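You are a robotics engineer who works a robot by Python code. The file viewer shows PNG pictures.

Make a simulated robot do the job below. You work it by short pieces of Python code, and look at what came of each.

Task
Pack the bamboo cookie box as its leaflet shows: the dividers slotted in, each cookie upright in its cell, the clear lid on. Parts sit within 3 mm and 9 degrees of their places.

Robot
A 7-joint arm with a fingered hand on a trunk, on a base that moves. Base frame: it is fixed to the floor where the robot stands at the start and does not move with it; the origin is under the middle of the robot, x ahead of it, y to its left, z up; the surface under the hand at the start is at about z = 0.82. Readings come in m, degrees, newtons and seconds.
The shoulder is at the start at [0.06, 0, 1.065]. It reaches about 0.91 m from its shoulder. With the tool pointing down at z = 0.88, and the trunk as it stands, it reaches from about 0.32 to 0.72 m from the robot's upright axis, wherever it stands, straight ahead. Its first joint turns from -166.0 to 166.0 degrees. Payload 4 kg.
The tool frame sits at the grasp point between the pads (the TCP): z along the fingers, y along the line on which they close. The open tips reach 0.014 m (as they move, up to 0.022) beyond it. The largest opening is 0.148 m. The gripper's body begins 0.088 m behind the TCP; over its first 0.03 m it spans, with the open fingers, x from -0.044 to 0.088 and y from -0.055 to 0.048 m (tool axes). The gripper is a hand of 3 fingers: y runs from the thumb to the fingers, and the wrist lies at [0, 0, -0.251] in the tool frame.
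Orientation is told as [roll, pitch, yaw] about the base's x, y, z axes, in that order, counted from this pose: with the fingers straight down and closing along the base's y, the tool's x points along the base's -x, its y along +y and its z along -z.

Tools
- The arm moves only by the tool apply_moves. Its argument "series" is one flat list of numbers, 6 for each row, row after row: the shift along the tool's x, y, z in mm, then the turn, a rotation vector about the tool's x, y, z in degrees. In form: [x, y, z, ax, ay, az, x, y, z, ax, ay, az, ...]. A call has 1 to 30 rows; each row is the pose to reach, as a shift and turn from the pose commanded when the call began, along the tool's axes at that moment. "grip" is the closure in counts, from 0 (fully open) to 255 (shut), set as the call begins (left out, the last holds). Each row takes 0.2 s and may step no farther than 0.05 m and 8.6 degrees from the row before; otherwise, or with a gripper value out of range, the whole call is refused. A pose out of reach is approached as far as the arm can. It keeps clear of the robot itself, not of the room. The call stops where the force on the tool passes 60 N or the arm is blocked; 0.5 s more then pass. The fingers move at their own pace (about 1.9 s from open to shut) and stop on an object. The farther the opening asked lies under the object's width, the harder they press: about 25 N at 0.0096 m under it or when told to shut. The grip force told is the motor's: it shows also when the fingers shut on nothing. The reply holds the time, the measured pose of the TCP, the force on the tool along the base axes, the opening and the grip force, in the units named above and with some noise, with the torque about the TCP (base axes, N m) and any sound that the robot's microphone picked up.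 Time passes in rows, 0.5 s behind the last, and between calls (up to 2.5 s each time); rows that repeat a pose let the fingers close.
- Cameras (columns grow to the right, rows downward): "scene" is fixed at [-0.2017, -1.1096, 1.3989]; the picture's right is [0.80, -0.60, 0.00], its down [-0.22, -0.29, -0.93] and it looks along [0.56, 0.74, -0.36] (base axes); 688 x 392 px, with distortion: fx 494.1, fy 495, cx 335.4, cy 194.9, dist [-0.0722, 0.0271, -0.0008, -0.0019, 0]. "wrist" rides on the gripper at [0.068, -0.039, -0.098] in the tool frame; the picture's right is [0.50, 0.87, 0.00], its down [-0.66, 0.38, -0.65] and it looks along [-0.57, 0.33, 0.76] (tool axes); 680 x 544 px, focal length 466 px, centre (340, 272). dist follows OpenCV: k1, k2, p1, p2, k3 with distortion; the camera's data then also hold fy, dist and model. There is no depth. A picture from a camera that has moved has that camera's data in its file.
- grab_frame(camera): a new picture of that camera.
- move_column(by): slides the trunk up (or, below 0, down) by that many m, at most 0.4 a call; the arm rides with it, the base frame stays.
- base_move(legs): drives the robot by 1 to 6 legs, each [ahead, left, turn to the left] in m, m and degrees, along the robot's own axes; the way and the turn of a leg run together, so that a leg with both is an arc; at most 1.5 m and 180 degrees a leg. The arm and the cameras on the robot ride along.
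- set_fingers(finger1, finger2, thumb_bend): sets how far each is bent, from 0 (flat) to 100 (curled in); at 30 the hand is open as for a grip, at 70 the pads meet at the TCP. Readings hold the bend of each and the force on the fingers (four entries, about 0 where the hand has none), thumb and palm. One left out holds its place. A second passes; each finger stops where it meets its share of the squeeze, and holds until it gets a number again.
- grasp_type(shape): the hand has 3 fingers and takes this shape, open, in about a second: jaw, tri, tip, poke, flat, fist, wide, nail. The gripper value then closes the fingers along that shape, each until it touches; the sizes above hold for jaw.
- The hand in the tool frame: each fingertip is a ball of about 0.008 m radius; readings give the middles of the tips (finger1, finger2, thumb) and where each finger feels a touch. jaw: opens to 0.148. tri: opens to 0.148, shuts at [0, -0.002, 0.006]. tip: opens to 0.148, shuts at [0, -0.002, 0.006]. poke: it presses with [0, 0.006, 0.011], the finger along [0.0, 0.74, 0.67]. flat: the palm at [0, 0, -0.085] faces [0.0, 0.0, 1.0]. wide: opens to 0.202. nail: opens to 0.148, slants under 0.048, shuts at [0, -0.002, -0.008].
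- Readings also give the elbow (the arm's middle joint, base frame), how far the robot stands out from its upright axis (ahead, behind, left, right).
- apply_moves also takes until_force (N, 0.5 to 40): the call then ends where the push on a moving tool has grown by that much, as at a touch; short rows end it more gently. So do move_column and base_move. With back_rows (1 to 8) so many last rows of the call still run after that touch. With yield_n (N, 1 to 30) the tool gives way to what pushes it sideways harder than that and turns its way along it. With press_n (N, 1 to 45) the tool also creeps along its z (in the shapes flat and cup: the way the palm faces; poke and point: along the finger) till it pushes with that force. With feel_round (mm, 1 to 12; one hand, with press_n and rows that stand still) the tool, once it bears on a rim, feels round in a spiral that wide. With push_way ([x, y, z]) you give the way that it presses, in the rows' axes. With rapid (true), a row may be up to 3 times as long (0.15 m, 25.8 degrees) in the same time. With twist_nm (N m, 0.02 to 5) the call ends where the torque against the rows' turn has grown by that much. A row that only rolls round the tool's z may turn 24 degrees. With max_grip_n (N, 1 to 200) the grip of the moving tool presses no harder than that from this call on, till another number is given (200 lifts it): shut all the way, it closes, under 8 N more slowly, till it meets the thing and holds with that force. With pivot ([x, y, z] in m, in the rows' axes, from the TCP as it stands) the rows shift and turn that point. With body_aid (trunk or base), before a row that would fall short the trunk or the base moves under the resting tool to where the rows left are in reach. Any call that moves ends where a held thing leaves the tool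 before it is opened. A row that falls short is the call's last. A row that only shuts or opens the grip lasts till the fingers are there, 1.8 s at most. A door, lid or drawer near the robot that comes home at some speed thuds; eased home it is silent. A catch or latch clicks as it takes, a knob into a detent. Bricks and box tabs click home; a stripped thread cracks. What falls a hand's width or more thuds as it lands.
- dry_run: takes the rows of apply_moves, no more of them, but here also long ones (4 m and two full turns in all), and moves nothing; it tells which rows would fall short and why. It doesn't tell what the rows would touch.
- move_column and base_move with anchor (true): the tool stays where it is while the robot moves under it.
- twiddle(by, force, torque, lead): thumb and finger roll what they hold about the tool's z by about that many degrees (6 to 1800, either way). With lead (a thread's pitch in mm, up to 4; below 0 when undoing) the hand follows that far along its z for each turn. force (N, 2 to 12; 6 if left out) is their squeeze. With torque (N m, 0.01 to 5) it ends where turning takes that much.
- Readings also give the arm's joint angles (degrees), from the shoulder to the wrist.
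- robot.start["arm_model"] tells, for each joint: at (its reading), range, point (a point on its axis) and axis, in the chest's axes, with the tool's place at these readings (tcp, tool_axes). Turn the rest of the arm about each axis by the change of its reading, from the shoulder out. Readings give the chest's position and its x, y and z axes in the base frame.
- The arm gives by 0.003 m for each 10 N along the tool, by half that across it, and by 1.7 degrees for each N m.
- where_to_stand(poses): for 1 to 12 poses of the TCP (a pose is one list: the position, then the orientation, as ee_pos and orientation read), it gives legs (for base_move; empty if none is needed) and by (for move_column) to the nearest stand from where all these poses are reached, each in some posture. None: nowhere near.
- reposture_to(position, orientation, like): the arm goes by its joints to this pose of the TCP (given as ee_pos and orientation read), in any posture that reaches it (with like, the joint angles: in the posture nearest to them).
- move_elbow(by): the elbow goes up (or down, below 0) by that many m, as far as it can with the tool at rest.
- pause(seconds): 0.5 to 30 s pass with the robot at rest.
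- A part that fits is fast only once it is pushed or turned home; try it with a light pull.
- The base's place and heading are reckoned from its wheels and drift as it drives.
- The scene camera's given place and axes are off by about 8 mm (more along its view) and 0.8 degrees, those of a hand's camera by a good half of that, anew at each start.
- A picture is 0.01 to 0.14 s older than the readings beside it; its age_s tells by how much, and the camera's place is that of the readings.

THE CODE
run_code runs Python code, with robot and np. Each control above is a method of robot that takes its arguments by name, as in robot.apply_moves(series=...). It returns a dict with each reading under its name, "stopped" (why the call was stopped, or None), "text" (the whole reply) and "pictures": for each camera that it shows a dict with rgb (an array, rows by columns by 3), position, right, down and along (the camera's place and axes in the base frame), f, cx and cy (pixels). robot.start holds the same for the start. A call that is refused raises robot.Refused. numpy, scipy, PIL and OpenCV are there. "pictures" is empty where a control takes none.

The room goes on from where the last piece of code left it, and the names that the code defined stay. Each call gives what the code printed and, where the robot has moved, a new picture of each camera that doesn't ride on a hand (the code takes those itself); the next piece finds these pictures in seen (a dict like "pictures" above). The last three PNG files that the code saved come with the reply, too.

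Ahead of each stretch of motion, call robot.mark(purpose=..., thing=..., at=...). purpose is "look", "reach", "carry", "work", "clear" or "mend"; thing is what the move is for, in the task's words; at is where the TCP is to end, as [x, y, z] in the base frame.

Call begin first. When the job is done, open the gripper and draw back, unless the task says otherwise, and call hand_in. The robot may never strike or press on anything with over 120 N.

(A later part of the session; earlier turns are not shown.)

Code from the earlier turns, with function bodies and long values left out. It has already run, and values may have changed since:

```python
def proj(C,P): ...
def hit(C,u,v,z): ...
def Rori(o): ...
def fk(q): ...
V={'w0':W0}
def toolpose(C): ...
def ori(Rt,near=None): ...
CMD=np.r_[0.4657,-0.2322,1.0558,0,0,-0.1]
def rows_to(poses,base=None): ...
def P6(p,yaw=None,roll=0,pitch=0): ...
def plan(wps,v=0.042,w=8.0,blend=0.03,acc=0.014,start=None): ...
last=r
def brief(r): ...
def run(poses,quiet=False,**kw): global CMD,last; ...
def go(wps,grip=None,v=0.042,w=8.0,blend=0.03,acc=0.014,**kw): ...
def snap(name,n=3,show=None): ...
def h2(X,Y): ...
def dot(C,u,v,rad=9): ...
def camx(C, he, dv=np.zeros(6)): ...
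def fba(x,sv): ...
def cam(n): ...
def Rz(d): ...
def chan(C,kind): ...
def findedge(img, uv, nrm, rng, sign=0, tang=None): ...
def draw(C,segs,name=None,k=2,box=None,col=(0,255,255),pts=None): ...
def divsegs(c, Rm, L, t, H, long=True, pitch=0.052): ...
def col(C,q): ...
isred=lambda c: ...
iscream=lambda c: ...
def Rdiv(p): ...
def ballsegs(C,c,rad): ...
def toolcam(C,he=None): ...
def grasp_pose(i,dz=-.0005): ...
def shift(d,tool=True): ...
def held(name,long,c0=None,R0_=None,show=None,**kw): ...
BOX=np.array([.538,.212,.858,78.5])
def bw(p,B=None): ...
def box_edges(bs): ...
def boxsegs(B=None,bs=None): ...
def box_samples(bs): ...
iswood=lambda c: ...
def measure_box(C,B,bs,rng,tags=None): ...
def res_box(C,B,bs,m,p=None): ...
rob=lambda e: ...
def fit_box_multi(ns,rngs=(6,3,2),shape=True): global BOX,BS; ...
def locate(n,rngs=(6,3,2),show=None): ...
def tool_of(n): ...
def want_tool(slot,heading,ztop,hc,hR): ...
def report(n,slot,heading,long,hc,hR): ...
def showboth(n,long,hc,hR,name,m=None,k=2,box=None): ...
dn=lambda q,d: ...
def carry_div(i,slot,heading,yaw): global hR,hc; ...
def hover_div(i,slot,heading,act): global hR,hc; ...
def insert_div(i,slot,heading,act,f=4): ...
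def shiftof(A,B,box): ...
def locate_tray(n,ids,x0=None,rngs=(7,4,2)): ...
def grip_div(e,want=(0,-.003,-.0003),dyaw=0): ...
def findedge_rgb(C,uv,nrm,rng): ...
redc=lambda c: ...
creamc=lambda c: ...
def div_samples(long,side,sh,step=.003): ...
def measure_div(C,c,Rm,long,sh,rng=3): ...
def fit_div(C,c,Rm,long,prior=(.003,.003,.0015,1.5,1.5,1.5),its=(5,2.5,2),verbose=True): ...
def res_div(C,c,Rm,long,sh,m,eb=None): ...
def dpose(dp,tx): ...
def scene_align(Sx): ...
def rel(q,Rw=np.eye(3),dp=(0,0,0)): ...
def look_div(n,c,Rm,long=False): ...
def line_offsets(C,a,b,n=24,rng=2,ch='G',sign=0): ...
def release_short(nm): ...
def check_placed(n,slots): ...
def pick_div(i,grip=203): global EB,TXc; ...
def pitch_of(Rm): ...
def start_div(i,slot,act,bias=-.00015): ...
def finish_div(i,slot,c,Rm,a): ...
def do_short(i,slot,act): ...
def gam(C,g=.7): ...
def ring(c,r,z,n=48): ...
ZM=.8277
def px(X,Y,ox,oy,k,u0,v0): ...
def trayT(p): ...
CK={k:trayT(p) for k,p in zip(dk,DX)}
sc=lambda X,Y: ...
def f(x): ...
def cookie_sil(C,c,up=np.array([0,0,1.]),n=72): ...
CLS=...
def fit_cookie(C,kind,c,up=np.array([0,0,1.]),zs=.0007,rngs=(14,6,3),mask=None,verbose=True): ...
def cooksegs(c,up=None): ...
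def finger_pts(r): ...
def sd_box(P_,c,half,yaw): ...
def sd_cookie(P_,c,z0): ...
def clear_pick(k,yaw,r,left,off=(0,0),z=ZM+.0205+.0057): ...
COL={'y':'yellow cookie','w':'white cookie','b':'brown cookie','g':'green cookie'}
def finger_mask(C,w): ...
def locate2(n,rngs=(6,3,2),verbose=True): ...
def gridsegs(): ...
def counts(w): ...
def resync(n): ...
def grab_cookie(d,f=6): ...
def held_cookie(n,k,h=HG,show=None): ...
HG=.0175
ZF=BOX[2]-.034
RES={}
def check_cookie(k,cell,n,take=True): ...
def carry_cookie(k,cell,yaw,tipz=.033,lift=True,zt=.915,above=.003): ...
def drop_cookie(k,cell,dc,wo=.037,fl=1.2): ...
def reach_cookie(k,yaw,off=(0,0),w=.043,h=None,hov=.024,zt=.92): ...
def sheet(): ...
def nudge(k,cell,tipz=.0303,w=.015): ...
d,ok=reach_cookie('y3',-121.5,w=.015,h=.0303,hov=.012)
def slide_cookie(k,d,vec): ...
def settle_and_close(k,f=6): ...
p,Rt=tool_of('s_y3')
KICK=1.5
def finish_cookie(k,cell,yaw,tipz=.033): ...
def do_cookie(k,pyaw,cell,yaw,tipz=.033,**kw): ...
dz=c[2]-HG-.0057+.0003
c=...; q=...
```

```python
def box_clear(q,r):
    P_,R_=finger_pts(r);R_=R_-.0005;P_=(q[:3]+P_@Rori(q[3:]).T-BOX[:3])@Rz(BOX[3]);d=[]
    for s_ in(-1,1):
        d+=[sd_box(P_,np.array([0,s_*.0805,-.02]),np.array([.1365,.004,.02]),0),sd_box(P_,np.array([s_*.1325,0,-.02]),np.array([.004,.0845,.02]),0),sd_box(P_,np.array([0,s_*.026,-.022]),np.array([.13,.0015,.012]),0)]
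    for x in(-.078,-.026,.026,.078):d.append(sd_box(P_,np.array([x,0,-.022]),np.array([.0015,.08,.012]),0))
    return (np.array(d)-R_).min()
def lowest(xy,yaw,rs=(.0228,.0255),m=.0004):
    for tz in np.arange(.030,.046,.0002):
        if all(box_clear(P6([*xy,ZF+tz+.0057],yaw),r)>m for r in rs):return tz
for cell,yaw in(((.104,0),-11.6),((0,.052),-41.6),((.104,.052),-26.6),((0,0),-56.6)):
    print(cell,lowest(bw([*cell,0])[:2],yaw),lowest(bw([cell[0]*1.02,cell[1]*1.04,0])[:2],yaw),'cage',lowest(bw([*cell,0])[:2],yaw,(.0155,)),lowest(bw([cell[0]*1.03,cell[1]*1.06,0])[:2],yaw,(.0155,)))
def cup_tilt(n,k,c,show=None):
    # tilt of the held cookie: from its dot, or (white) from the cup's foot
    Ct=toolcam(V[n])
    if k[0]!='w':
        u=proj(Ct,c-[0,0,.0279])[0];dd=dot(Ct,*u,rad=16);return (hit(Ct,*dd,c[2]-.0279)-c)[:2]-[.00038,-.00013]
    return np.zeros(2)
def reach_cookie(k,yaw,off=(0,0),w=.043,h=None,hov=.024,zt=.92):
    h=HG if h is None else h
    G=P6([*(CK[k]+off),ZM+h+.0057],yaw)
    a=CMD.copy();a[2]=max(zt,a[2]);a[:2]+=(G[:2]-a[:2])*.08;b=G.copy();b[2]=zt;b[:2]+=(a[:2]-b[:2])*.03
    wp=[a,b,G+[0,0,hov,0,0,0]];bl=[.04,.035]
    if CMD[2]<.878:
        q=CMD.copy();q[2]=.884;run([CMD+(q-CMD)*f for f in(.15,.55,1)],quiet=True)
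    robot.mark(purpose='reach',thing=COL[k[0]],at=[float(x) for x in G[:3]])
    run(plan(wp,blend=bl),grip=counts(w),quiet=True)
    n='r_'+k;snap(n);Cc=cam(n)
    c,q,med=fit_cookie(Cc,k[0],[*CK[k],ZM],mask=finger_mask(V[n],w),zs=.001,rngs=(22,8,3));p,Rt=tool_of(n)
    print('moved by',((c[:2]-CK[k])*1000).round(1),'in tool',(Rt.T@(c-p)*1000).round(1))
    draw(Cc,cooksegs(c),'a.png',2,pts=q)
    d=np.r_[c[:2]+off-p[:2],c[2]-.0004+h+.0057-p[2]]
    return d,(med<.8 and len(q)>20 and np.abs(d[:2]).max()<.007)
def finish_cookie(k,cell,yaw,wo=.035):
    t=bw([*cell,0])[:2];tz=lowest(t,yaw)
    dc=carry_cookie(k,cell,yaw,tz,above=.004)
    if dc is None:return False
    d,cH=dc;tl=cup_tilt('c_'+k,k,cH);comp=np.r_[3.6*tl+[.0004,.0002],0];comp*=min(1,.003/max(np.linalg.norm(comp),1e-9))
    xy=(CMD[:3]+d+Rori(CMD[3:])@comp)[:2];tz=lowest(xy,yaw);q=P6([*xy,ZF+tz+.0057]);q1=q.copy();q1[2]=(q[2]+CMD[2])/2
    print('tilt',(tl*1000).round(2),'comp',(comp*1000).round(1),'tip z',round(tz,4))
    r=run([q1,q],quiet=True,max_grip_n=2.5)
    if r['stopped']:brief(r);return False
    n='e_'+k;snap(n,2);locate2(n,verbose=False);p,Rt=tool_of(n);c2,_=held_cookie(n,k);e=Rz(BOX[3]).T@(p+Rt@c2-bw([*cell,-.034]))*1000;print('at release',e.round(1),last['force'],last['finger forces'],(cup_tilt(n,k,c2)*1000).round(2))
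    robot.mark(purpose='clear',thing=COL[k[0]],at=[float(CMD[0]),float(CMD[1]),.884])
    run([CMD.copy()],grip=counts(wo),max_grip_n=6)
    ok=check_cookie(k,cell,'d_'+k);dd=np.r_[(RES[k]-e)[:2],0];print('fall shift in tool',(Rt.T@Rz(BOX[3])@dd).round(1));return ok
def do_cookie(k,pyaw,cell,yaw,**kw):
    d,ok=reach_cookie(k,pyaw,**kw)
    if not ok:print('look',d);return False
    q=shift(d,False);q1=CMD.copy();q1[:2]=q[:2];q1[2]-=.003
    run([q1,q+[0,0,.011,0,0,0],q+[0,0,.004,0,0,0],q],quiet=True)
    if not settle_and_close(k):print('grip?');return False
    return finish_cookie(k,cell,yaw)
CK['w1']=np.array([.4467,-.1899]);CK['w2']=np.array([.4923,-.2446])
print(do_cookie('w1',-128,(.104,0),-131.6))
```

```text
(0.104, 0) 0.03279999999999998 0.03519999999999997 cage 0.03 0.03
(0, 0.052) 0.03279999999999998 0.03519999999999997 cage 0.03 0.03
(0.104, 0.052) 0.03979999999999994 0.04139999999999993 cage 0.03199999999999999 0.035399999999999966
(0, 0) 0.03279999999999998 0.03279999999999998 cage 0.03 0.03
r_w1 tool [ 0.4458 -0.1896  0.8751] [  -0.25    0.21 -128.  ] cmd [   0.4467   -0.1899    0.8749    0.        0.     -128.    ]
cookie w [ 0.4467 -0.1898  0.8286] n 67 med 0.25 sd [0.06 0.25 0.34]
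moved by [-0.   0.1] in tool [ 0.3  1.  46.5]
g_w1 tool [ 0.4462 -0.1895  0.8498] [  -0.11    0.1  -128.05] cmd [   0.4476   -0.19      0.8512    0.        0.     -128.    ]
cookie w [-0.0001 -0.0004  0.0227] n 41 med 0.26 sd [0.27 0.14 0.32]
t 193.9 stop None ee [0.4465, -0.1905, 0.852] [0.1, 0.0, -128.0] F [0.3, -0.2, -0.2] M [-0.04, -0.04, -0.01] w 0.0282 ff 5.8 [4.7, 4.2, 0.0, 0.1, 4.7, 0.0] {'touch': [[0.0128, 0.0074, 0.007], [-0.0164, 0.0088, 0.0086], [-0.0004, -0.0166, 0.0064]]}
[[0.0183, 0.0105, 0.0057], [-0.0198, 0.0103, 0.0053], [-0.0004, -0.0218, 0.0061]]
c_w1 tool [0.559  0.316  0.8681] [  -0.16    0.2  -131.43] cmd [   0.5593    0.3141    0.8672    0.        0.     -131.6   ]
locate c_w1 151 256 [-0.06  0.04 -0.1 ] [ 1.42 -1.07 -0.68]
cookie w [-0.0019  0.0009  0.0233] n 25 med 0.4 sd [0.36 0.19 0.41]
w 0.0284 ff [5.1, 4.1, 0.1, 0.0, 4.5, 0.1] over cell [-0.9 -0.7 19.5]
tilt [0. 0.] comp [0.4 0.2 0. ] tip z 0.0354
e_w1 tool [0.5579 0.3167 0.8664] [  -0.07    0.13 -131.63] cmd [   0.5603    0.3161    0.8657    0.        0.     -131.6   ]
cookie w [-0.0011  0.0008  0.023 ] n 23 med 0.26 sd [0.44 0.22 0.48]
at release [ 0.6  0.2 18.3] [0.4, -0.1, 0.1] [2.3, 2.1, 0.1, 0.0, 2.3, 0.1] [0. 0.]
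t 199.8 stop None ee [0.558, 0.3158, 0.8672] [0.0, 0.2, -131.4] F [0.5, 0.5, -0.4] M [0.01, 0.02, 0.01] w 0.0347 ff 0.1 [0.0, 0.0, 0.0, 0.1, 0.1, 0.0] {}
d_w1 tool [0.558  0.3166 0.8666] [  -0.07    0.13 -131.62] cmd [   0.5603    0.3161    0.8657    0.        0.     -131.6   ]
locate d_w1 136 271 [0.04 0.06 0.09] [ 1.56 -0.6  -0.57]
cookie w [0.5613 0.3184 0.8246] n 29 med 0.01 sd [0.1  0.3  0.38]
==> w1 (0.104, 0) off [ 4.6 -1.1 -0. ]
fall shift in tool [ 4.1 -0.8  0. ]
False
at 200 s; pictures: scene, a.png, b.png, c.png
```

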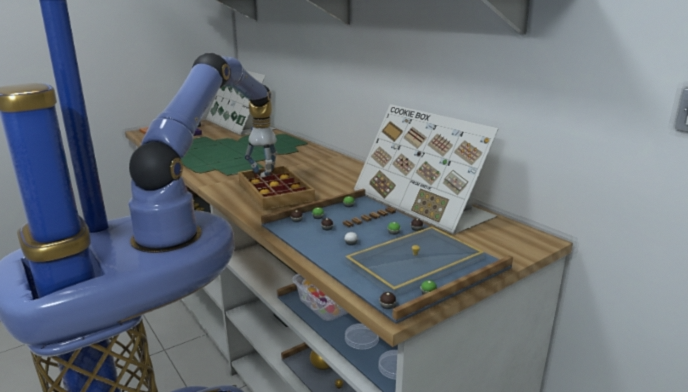

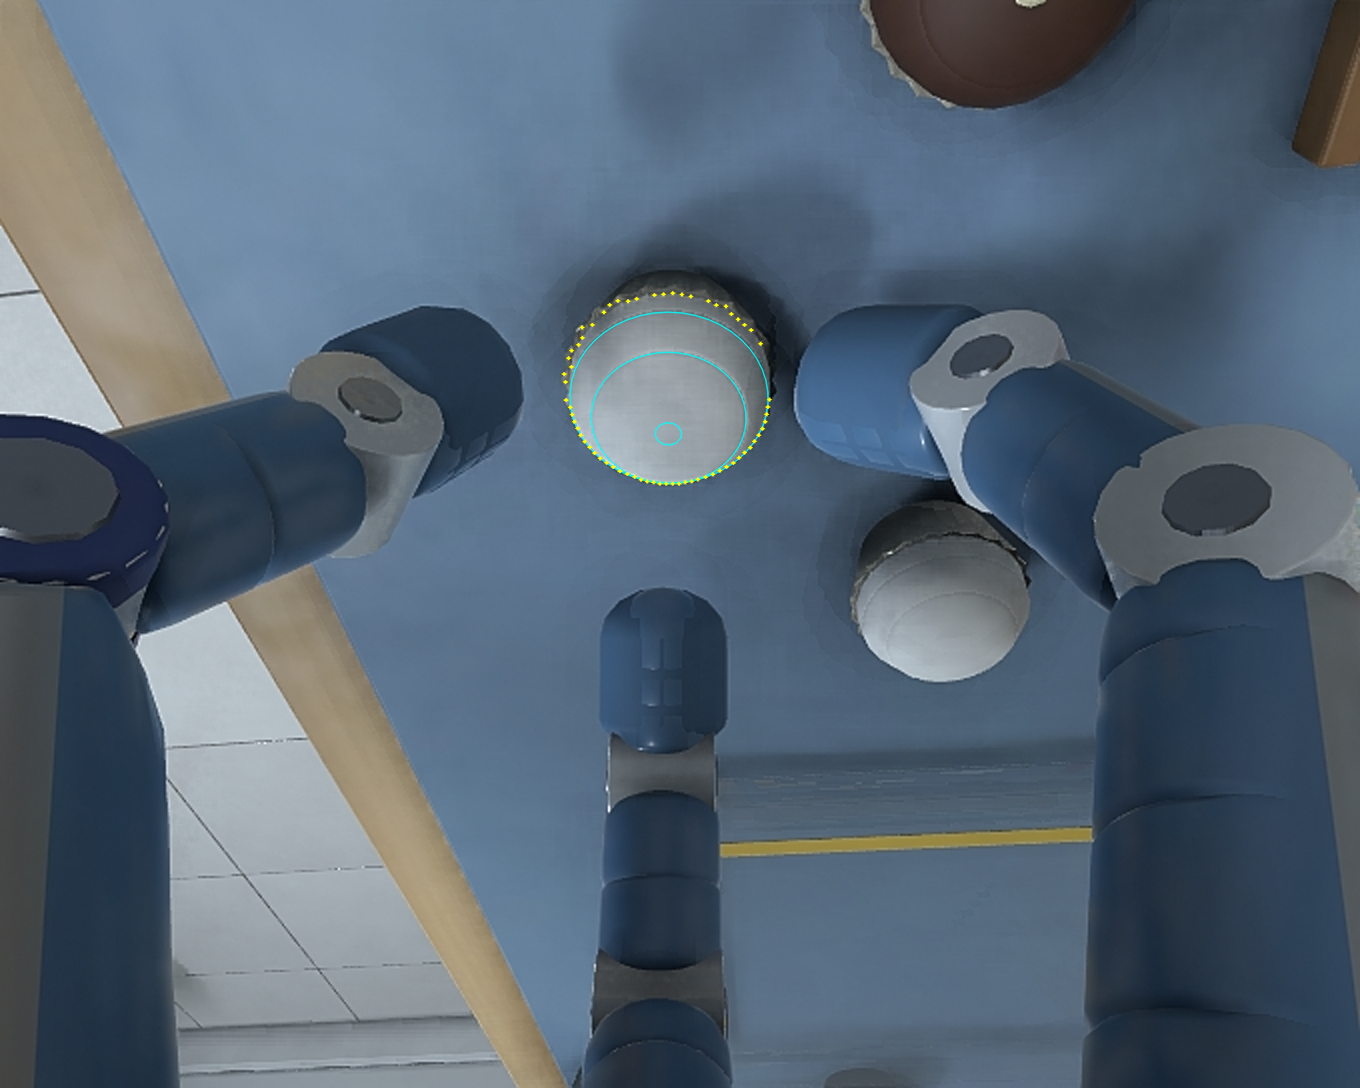

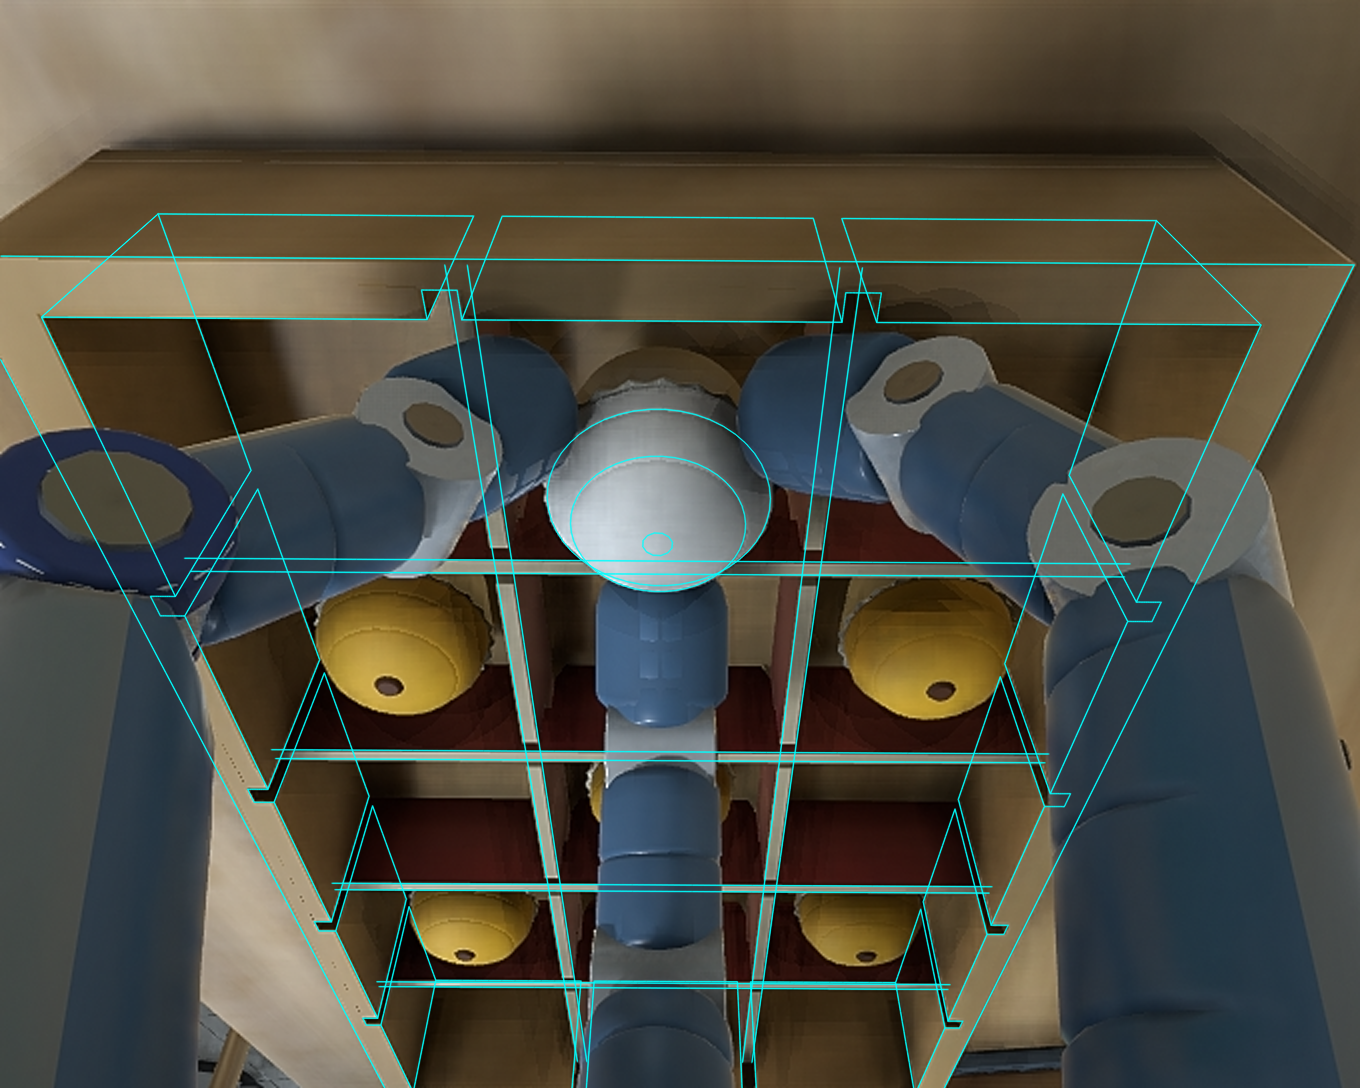

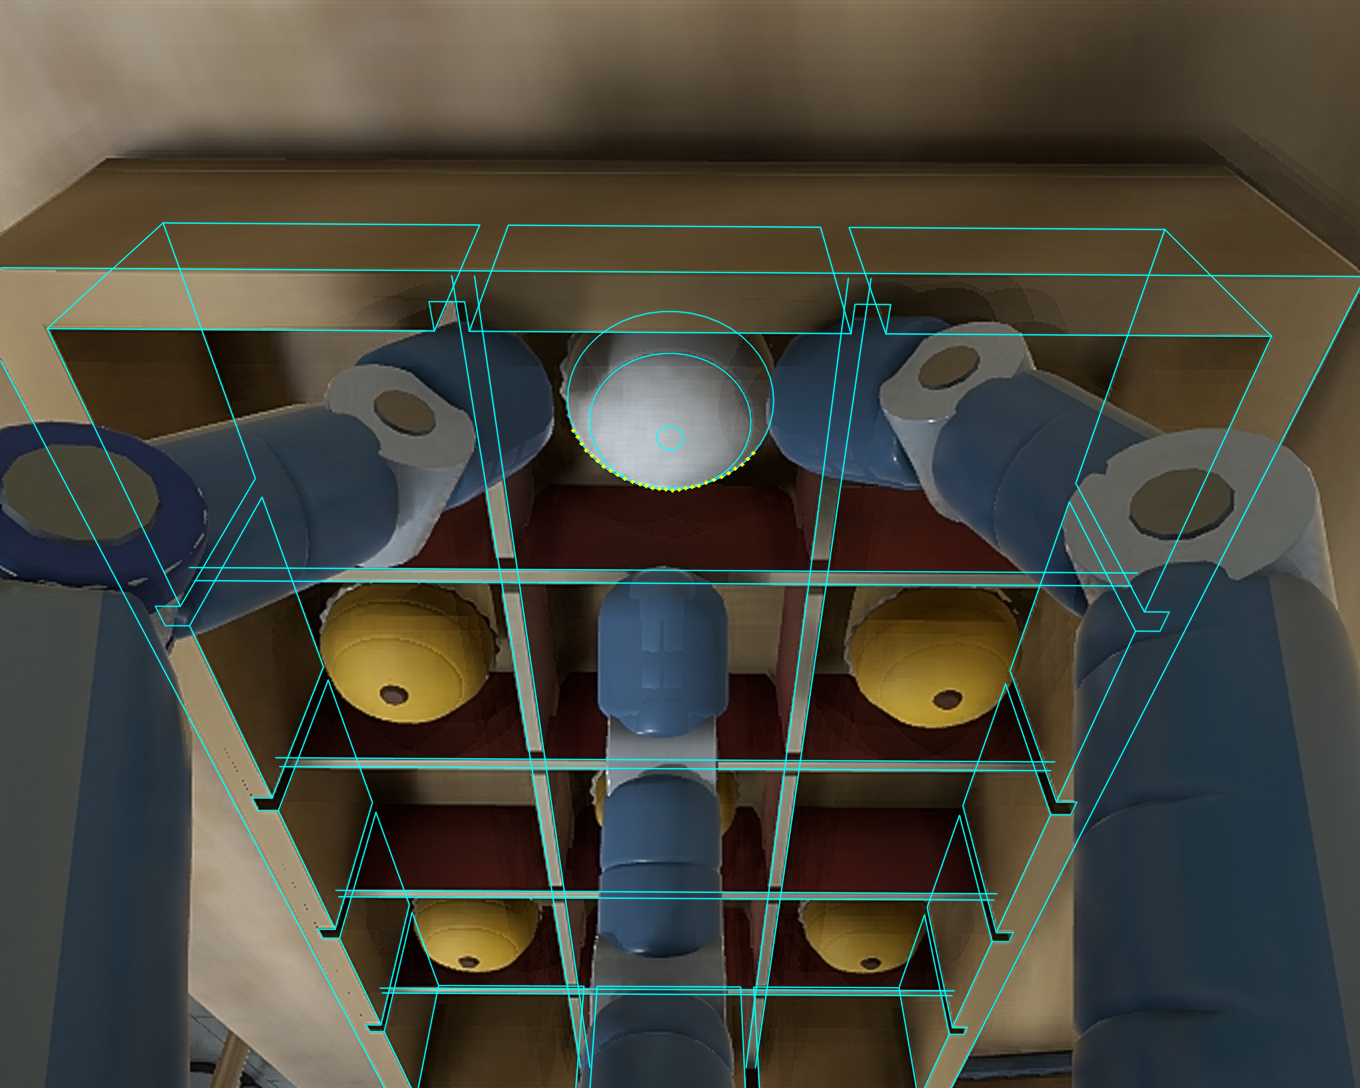

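```python
import inspect
print(RES)
cell=(.104,0)
for dx in (0,.002,.0046):
  xy=bw([cell[0]+dx,-.0011*dx/.0046,0])[:2]
  print(dx,[ (r,lowest(xy,-131.6,(r,))) for r in (.0135,.0155,.018)])
snap('w1chk',2);locate2('w1chk');print(check_cookie('w1',cell,'w1chk',take=False))
```

```text
{'y2': array([-0.71852091, -2.0889378 ,  0.45940234]), 'y4': array([1.24731815, 0.56629393, 0.78475906]), 'y5': array([-1.43229649, -0.72106239,  0.73146062]), 'y1': array([-0.83668305, -0.03741745,  0.29281682]), 'y3': array([-0.77466704, -0.14298644,  0.26284519]), 'w1': array([ 4.59068525, -1.11538598, -0.0057142 ])}
0 [(0.0135, np.float64(0.03)), (0.0155, np.float64(0.03)), (0.018, np.float64(0.03))]
0.002 [(0.0135, np.float64(0.03)), (0.0155, np.float64(0.03)), (0.018, np.float64(0.03))]
0.0046 [(0.0135, np.float64(0.03)), (0.0155, np.float64(0.03139999999999999)), (0.018, np.float64(0.03319999999999998))]
w1chk tool [0.558  0.3166 0.8666] [  -0.07    0.13 -131.62] cmd [   0.5595    0.316     0.866     0.        0.     -131.6   ]
locate w1chk 133 269 [0.04 0.05 0.09] [ 1.56 -0.59 -0.56]
cookie w [0.5613 0.3184 0.8246] n 28 med 0.17 sd [0.11 0.3  0.39]
==> w1 (0.104, 0) off [ 4.6 -1.1  0. ]
False
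at 200 s; pictures: c.png
```

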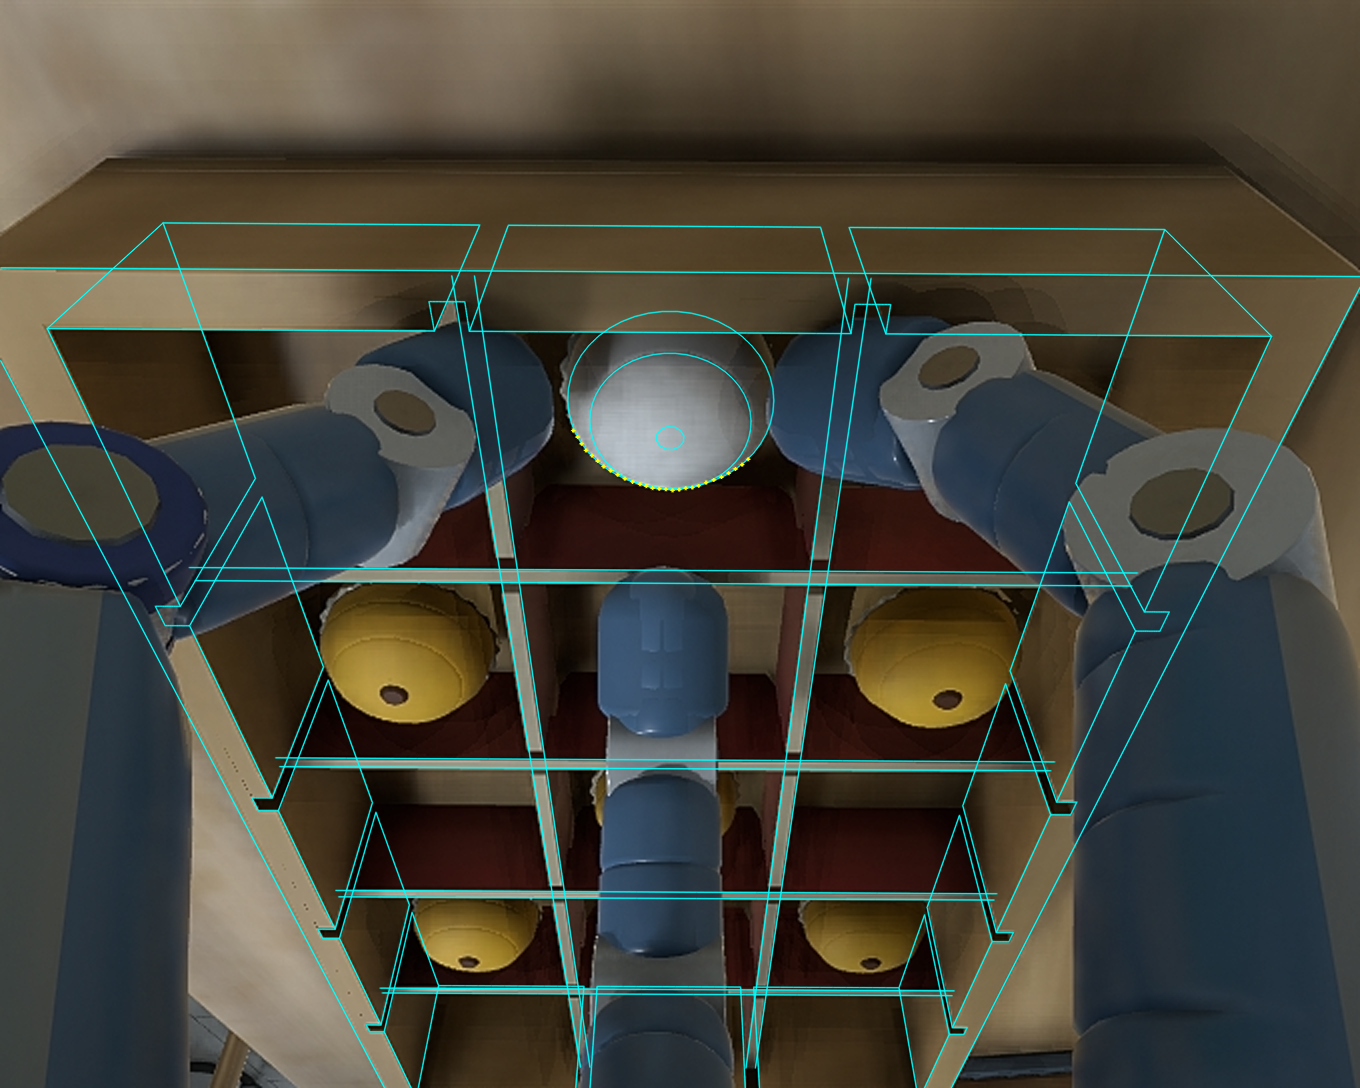

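```python
def nudge2(k,cell,w=.015,tipz=.0303,lift=True):
    # from release height: cage over the cookie's top, slide it to the centre
    e=RES[k][:2]/1000;t=bw([cell[0],cell[1],0]);yaw=CMD[5];r=w/2+.008
    for f in np.arange(1,.29,-.05):
        c=bw([cell[0]+e[0]*f,cell[1]+e[1]*f,0])
        if box_clear(P6([c[0],c[1],ZF+tipz+.0057],yaw),r)>.0002:break
    else:
        f=.7;c=bw([cell[0]+e[0]*f,cell[1]+e[1]*f,0]);tipz=lowest(c[:2],yaw,(r,),m=.0002)
    u=(t-c)/np.linalg.norm(t-c);print('cage share',round(f,2),'tip z',tipz)
    G=P6([c[0],c[1],ZF+tipz+.0058],yaw);robot.mark(purpose='mend',thing=COL[k[0]],at=[float(t[0]),float(t[1]),float(G[2])])
    a=CMD.copy();b=G.copy();b[2]=min(a[2],G[2]+.0045);m=(a+b)/2;m[2]=a[2]
    run([a*.8+m*.2,m,b],grip=counts(w),quiet=True)
    n='n_'+k;snap(n,2);locate2(n,verbose=False);p,Rt=tool_of(n);print('tool in cell',(Rz(BOX[3]).T@(p-bw([cell[0],cell[1],-.034]))*1000).round(1));resync(n)
    r_=run([G+[0,0,z,0,0,0] for z in (.0025,.0012,0)],until_force=1.5)
    n='n2_'+k;snap(n,2);locate2(n,verbose=False);p,Rt=tool_of(n);print('tool in cell',(Rz(BOX[3]).T@(p-bw([cell[0],cell[1],-.034]))*1000).round(1))
    d=np.r_[t[:2]+u[:2]*.0008-p[:2],0];q=CMD.copy()
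    run([q+np.r_[d*f,0,0,0] for f in (.3,.7,1)])
    robot.mark(purpose='clear',thing=COL[k[0]],at=[float(CMD[0]),float(CMD[1]),float(CMD[2]+.026)])
    go([shift([0,0,.026],False)],v=.02,acc=.008,quiet=True)
    return check_cookie(k,cell,'d2_'+k)
resync('w1chk')
print(nudge2('w1',(.104,0)))
```

```text
cage share 0.9 tip z 0.0303
n_w1 tool [0.5599 0.3179 0.8655] [  -0.17    0.23 -131.51] cmd [   0.5611    0.3179    0.8652    0.        0.     -131.6   ]
tool in cell [ 3.3 -0.4 41.1]
t 202.4 stop None ee [0.5612, 0.3192, 0.8622] [0.0, 0.2, -131.4] F [0.6, -0.6, 0.8] M [0.02, 0.0, -0.03] w 0.0163 ff 0.0 [0.0, 0.9, 0.0, 0.0, 0.3, 0.0] {'touch': [None, [-0.0102, 0.0059, 0.0115], None]}
n2_w1 tool [0.5619 0.3203 0.8606] [  -0.1     0.08 -131.59] cmd [   0.5611    0.3179    0.8607    0.        0.     -131.6   ]
tool in cell [ 4.9 -2.2 36.5]
t 203.4 stop None ee [0.5587, 0.3133, 0.8609] [0.0, 0.3, -131.4] F [0.5, 1.2, 3.3] M [0.01, -0.04, -0.01] w 0.0154 ff 0.1 [2.7, 0.1, 0.1, 0.1, 1.1, 0.0] {'touch': [[0.0129, 0.0055, 0.0144], None, [0.0005, -0.012, 0.0123]]}
d2_w1 tool [0.5582 0.3142 0.8861] [  -0.12    0.24 -131.47] cmd [   0.5577    0.3129    0.8867    0.        0.     -131.6   ]
locate d2_w1 195 236 [-0.02  0.02 -0.05] [ 0.05 -0.9   0.35]
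cookie w [0.5573 0.3147 0.8245] n 18 med 0.7 sd [0.17 0.26 0.38]
==> w1 (0.104, 0) off [ 0.2  2.1 -0.1]
True
at 205 s; pictures: scene, c.png
```

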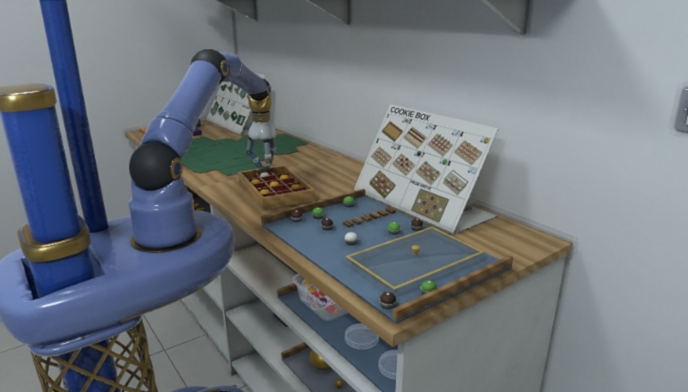

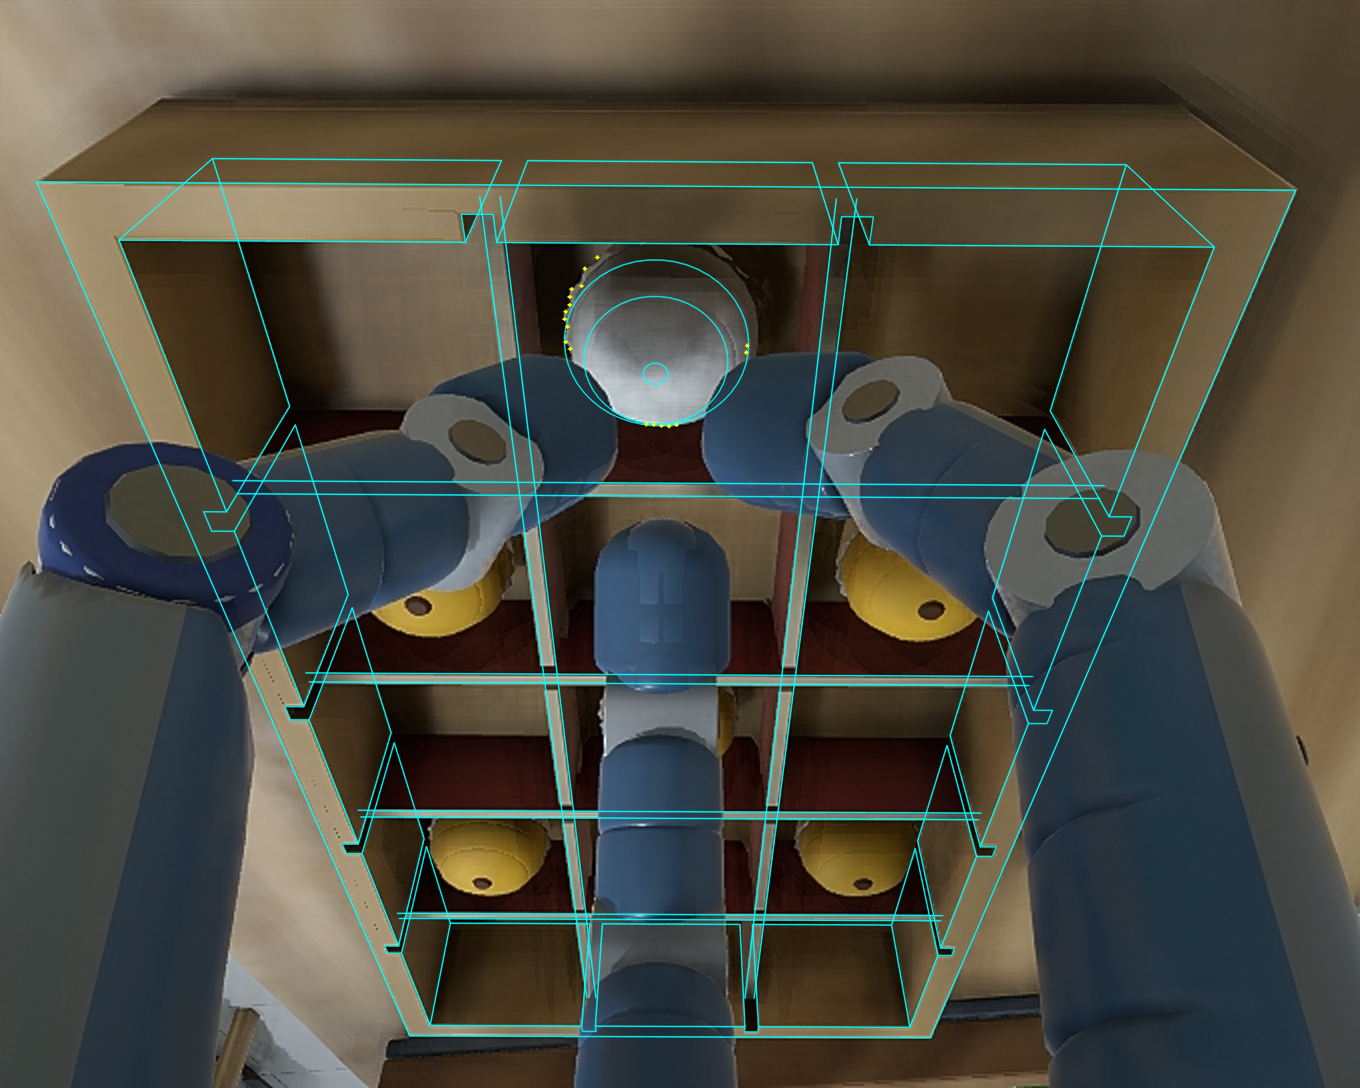

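```python
left=['w2','b1','b2','b3','b4','g1','g2','g3','g4']
print(clear_pick('w2',-71.6,.0295,left))
ok=do_cookie('w2',-71.6,(-.104,0),-71.6);print(ok);sheet()
```

```text
(np.float64(0.03991347451814935), 'lid')
r_w2 tool [ 0.4921 -0.2446  0.8734] [  0.28   0.1  -71.82] cmd [  0.4923  -0.2446   0.8749   0.       0.     -71.6   ]
cookie w [ 0.4913 -0.2435  0.8283] n 75 med 0.23 sd [0.16 0.15 0.29]
moved by [-1.   1.1] in tool [ 1.2 -0.6 45. ]
g_w2 tool [ 0.4911 -0.2442  0.8516] [  0.25   0.02 -71.76] cmd [  0.4916  -0.2435   0.8527   0.       0.     -71.6   ]
cookie w [-0.001   0.      0.0234] n 52 med 0.24 sd [0.22 0.12 0.26]
t 211.5 stop None ee [0.4909, -0.2439, 0.8537] [0.4, 0.1, -71.7] F [-0.1, 0.7, 1.2] M [-0.03, 0.01, 0.0] w 0.0283 ff 6.6 [4.3, 4.3, 0.1, 0.1, 4.4, 0.1] {'touch': [[0.0151, 0.0079, 0.0083], [-0.0126, 0.0078, 0.0062], [0.0008, -0.0146, 0.0074]]}
[[0.0205, 0.011, 0.0049], [-0.0175, 0.0111, 0.0053], [-0.0004, -0.0202, 0.005]]
c_w2 tool [0.5158 0.1104 0.8655] [  0.28   0.08 -71.88] cmd [  0.5174   0.1103   0.8672   0.       0.     -71.6   ]
locate c_w2 49 133 [0.02 0.07 0.02] [ 0.64 -1.71  0.87]
cookie w [ 0.0023 -0.0001  0.0238] n 27 med 0.38 sd [0.35 0.19 0.42]
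w 0.0283 ff [4.0, 3.7, 0.0, 0.1, 3.6, 0.1] over cell [ 0.2  1.8 17.9]
tilt [0. 0.] comp [0.4 0.2 0. ] tip z 0.0344
e_w2 tool [0.5177 0.1089 0.8644] [  0.27   0.06 -71.81] cmd [  0.5183   0.1086   0.8647   0.       0.     -71.6   ]
cookie w [ 0.0033 -0.0005  0.0232] n 29 med 0.31 sd [0.3  0.16 0.37]
at release [ 1.9  0.5 16.5] [0.9, -1.1, 0.6] [1.9, 1.6, 0.0, 0.0, 1.6, 0.0] [0. 0.]
t 216.7 stop None ee [0.5183, 0.1098, 0.8651] [0.4, 0.0, -71.7] F [-0.2, 0.1, 1.0] M [0.02, 0.01, 0.01] w 0.0352 ff 0.0 [0.0, 0.0, 0.0, 0.0, 0.1, 0.1] {}
d_w2 tool [0.5176 0.1089 0.8645] [  0.28   0.07 -71.81] cmd [  0.5183   0.1086   0.8647   0.       0.     -71.6   ]
locate d_w2 46 122 [ 0.04  0.02 -0.1 ] [ 1.06  0.38 -0.04]
cookie w [0.5229 0.1075 0.825 ] n 45 med 0.41 sd [0.19 0.2  0.31]
==> w2 (-0.104, 0) off [-1.7 -6.   0.4]
fall shift in tool [-6.4  3.8  0. ]
False
at 217 s; pictures: scene, s.png
```

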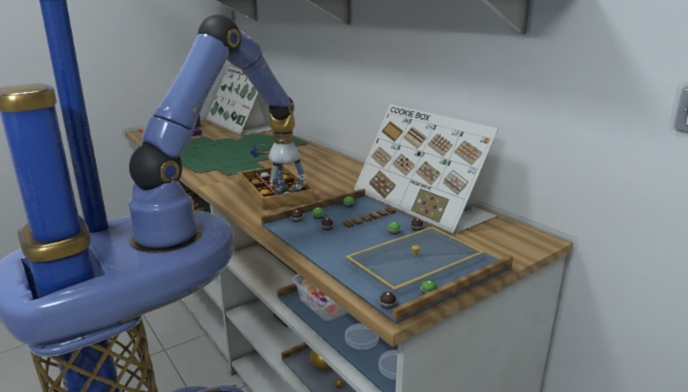

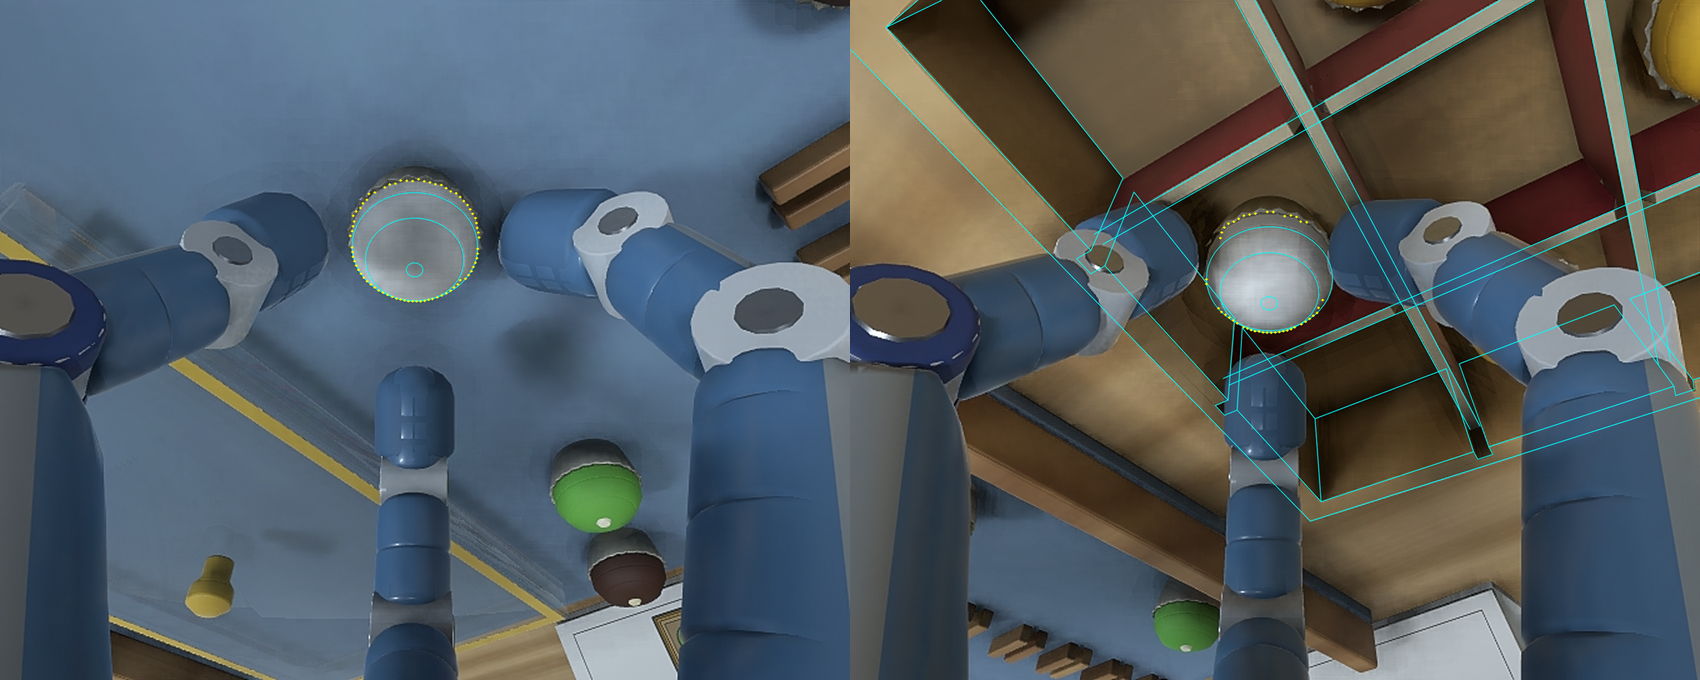

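```python
print(CLS)
snap('w2chk',3);locate2('w2chk')
C=cam('w2chk');c=bw([-.104+RES['w2'][0]/1000,RES['w2'][1]/1000,-.034])
draw(C,cooksegs(c),'a.png',8,(270,150,410,290))
draw(C,[],'b.png',8,(270,150,410,290))
```

```text
{'y': <function <lambda> at 0x7f21928f3ce0>, 'g': <function <lambda> at 0x7f21928f3c40>, 'b': <function <lambda> at 0x7f21928f39c0>, 'w': <function <lambda> at 0x7f21928f18a0>}
w2chk tool [0.5176 0.1089 0.8645] [  0.28   0.07 -71.81] cmd [  0.5187   0.1093   0.8645   0.       0.     -71.6   ]
locate w2chk 44 119 [ 0.04  0.02 -0.08] [ 1.07  0.38 -0.04]
at 217 s; pictures: a.png, b.png
```

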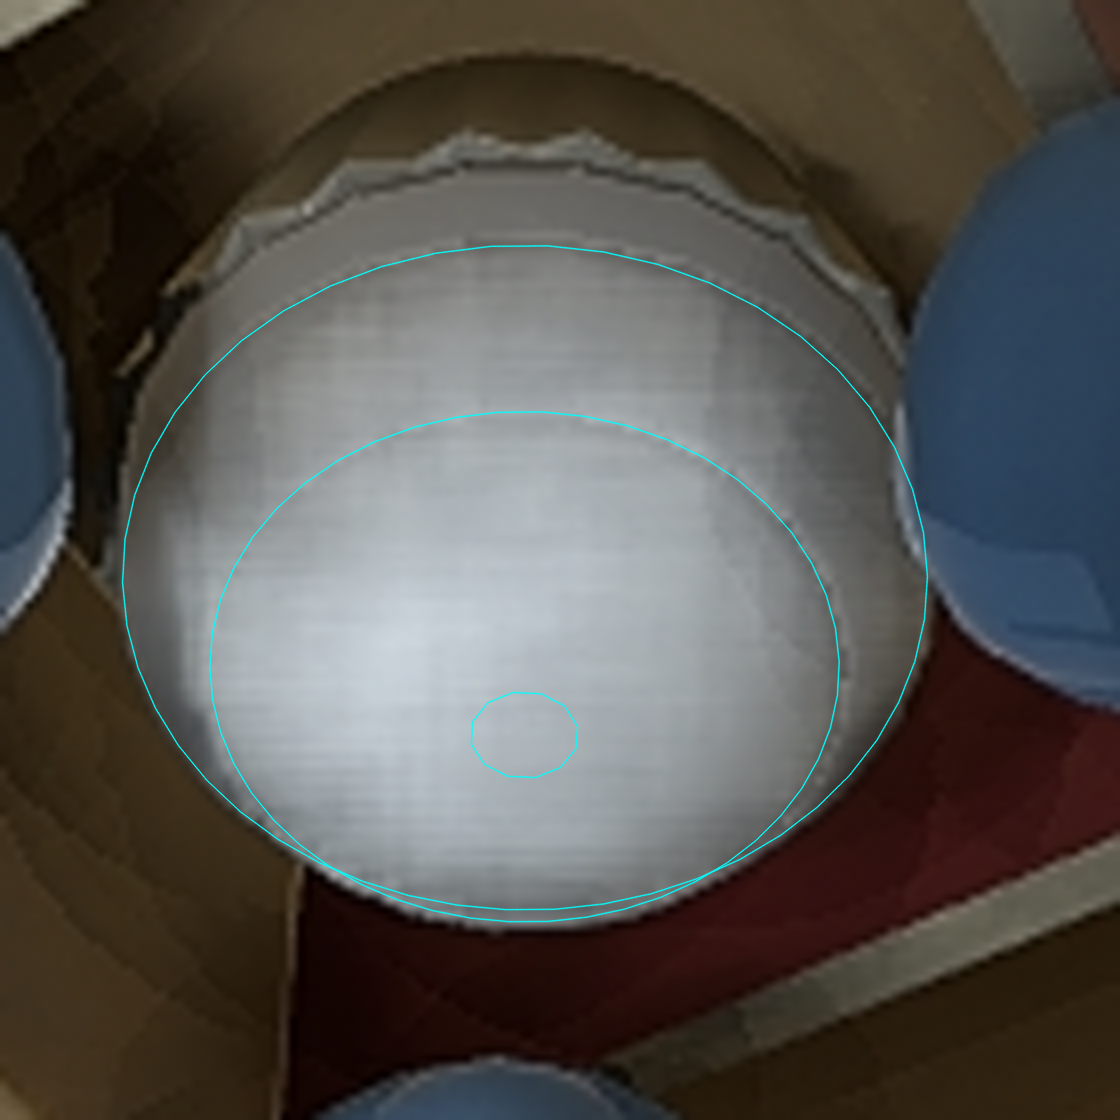

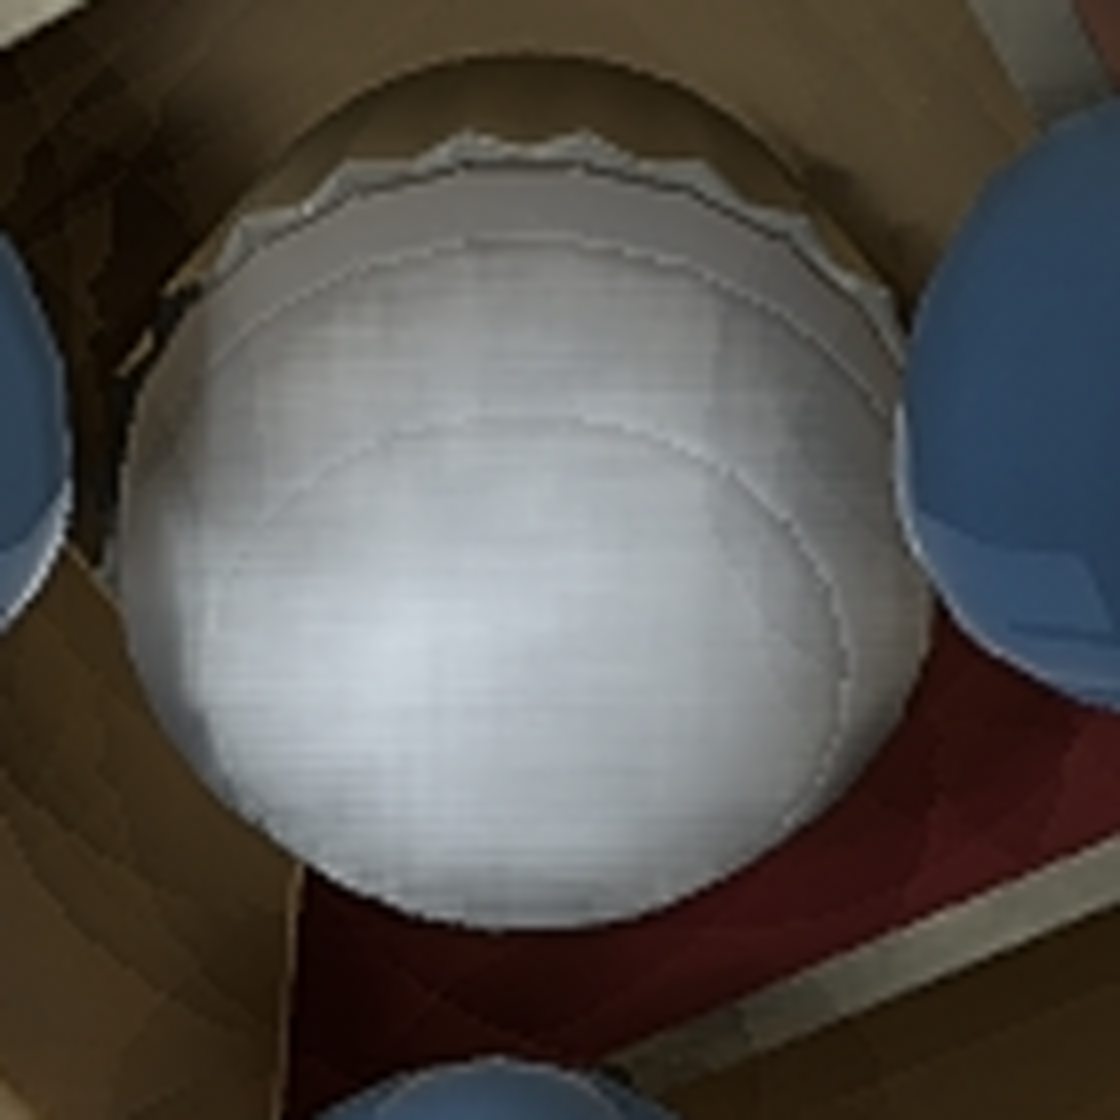

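```python
resync('w2chk');print(nudge2('w2',(-.104,0)))
```

```text
cage share 0.9 tip z 0.0303
n_w2 tool [0.5206 0.1082 0.8646] [  0.28   0.   -71.87] cmd [  0.5224   0.1078   0.8645   0.       0.     -71.6   ]
tool in cell [-0.7 -5.6 40.3]
t 219.9 stop stopped in row 3: the force on the tool changed by as much as was asked; the commanded pose now lies on the row's line, as far along as the tool got ee [0.5205, 0.1084, 0.8618] [0.4, 0.0, -71.7] F [-0.4, -0.5, 0.9] M [0.02, -0.01, 0.0] w 0.0154 ff 0.0 [0.0, 0.8, 0.0, 0.1, 0.1, 0.1] {'touch': [None, [-0.0111, 0.0062, 0.0125], None]}
n2_w2 tool [0.5212 0.1077 0.8608] [  0.39  -0.   -71.83] cmd [  0.5205   0.1084   0.8618   0.       0.     -71.6   ]
tool in cell [-1.5 -5.4 36.7]
t 221.0 stop None ee [0.5167, 0.1099, 0.8615] [0.4, 0.0, -71.7] F [0.0, 0.6, 0.7] M [-0.02, -0.01, 0.0] w 0.0159 ff 0.0 [0.0, 0.6, 0.1, 0.0, 0.0, 0.0] {'touch': [None, [-0.0113, 0.0056, 0.0131], None]}
d2_w2 tool [0.5155 0.1105 0.8868] [  0.34  -0.02 -71.8 ] cmd [  0.5148   0.1113   0.8878   0.       0.     -71.6   ]
locate d2_w2 49 135 [ 0.02  0.03 -0.01] [ 0.55 -0.36  0.75]
cookie w [0.517  0.1084 0.8248] n 38 med 0.89 sd [0.18 0.2  0.35]
==> w2 (-0.104, 0) off [-1.9  0.   0.2]
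False
at 222 s; pictures: scene, c.png
```

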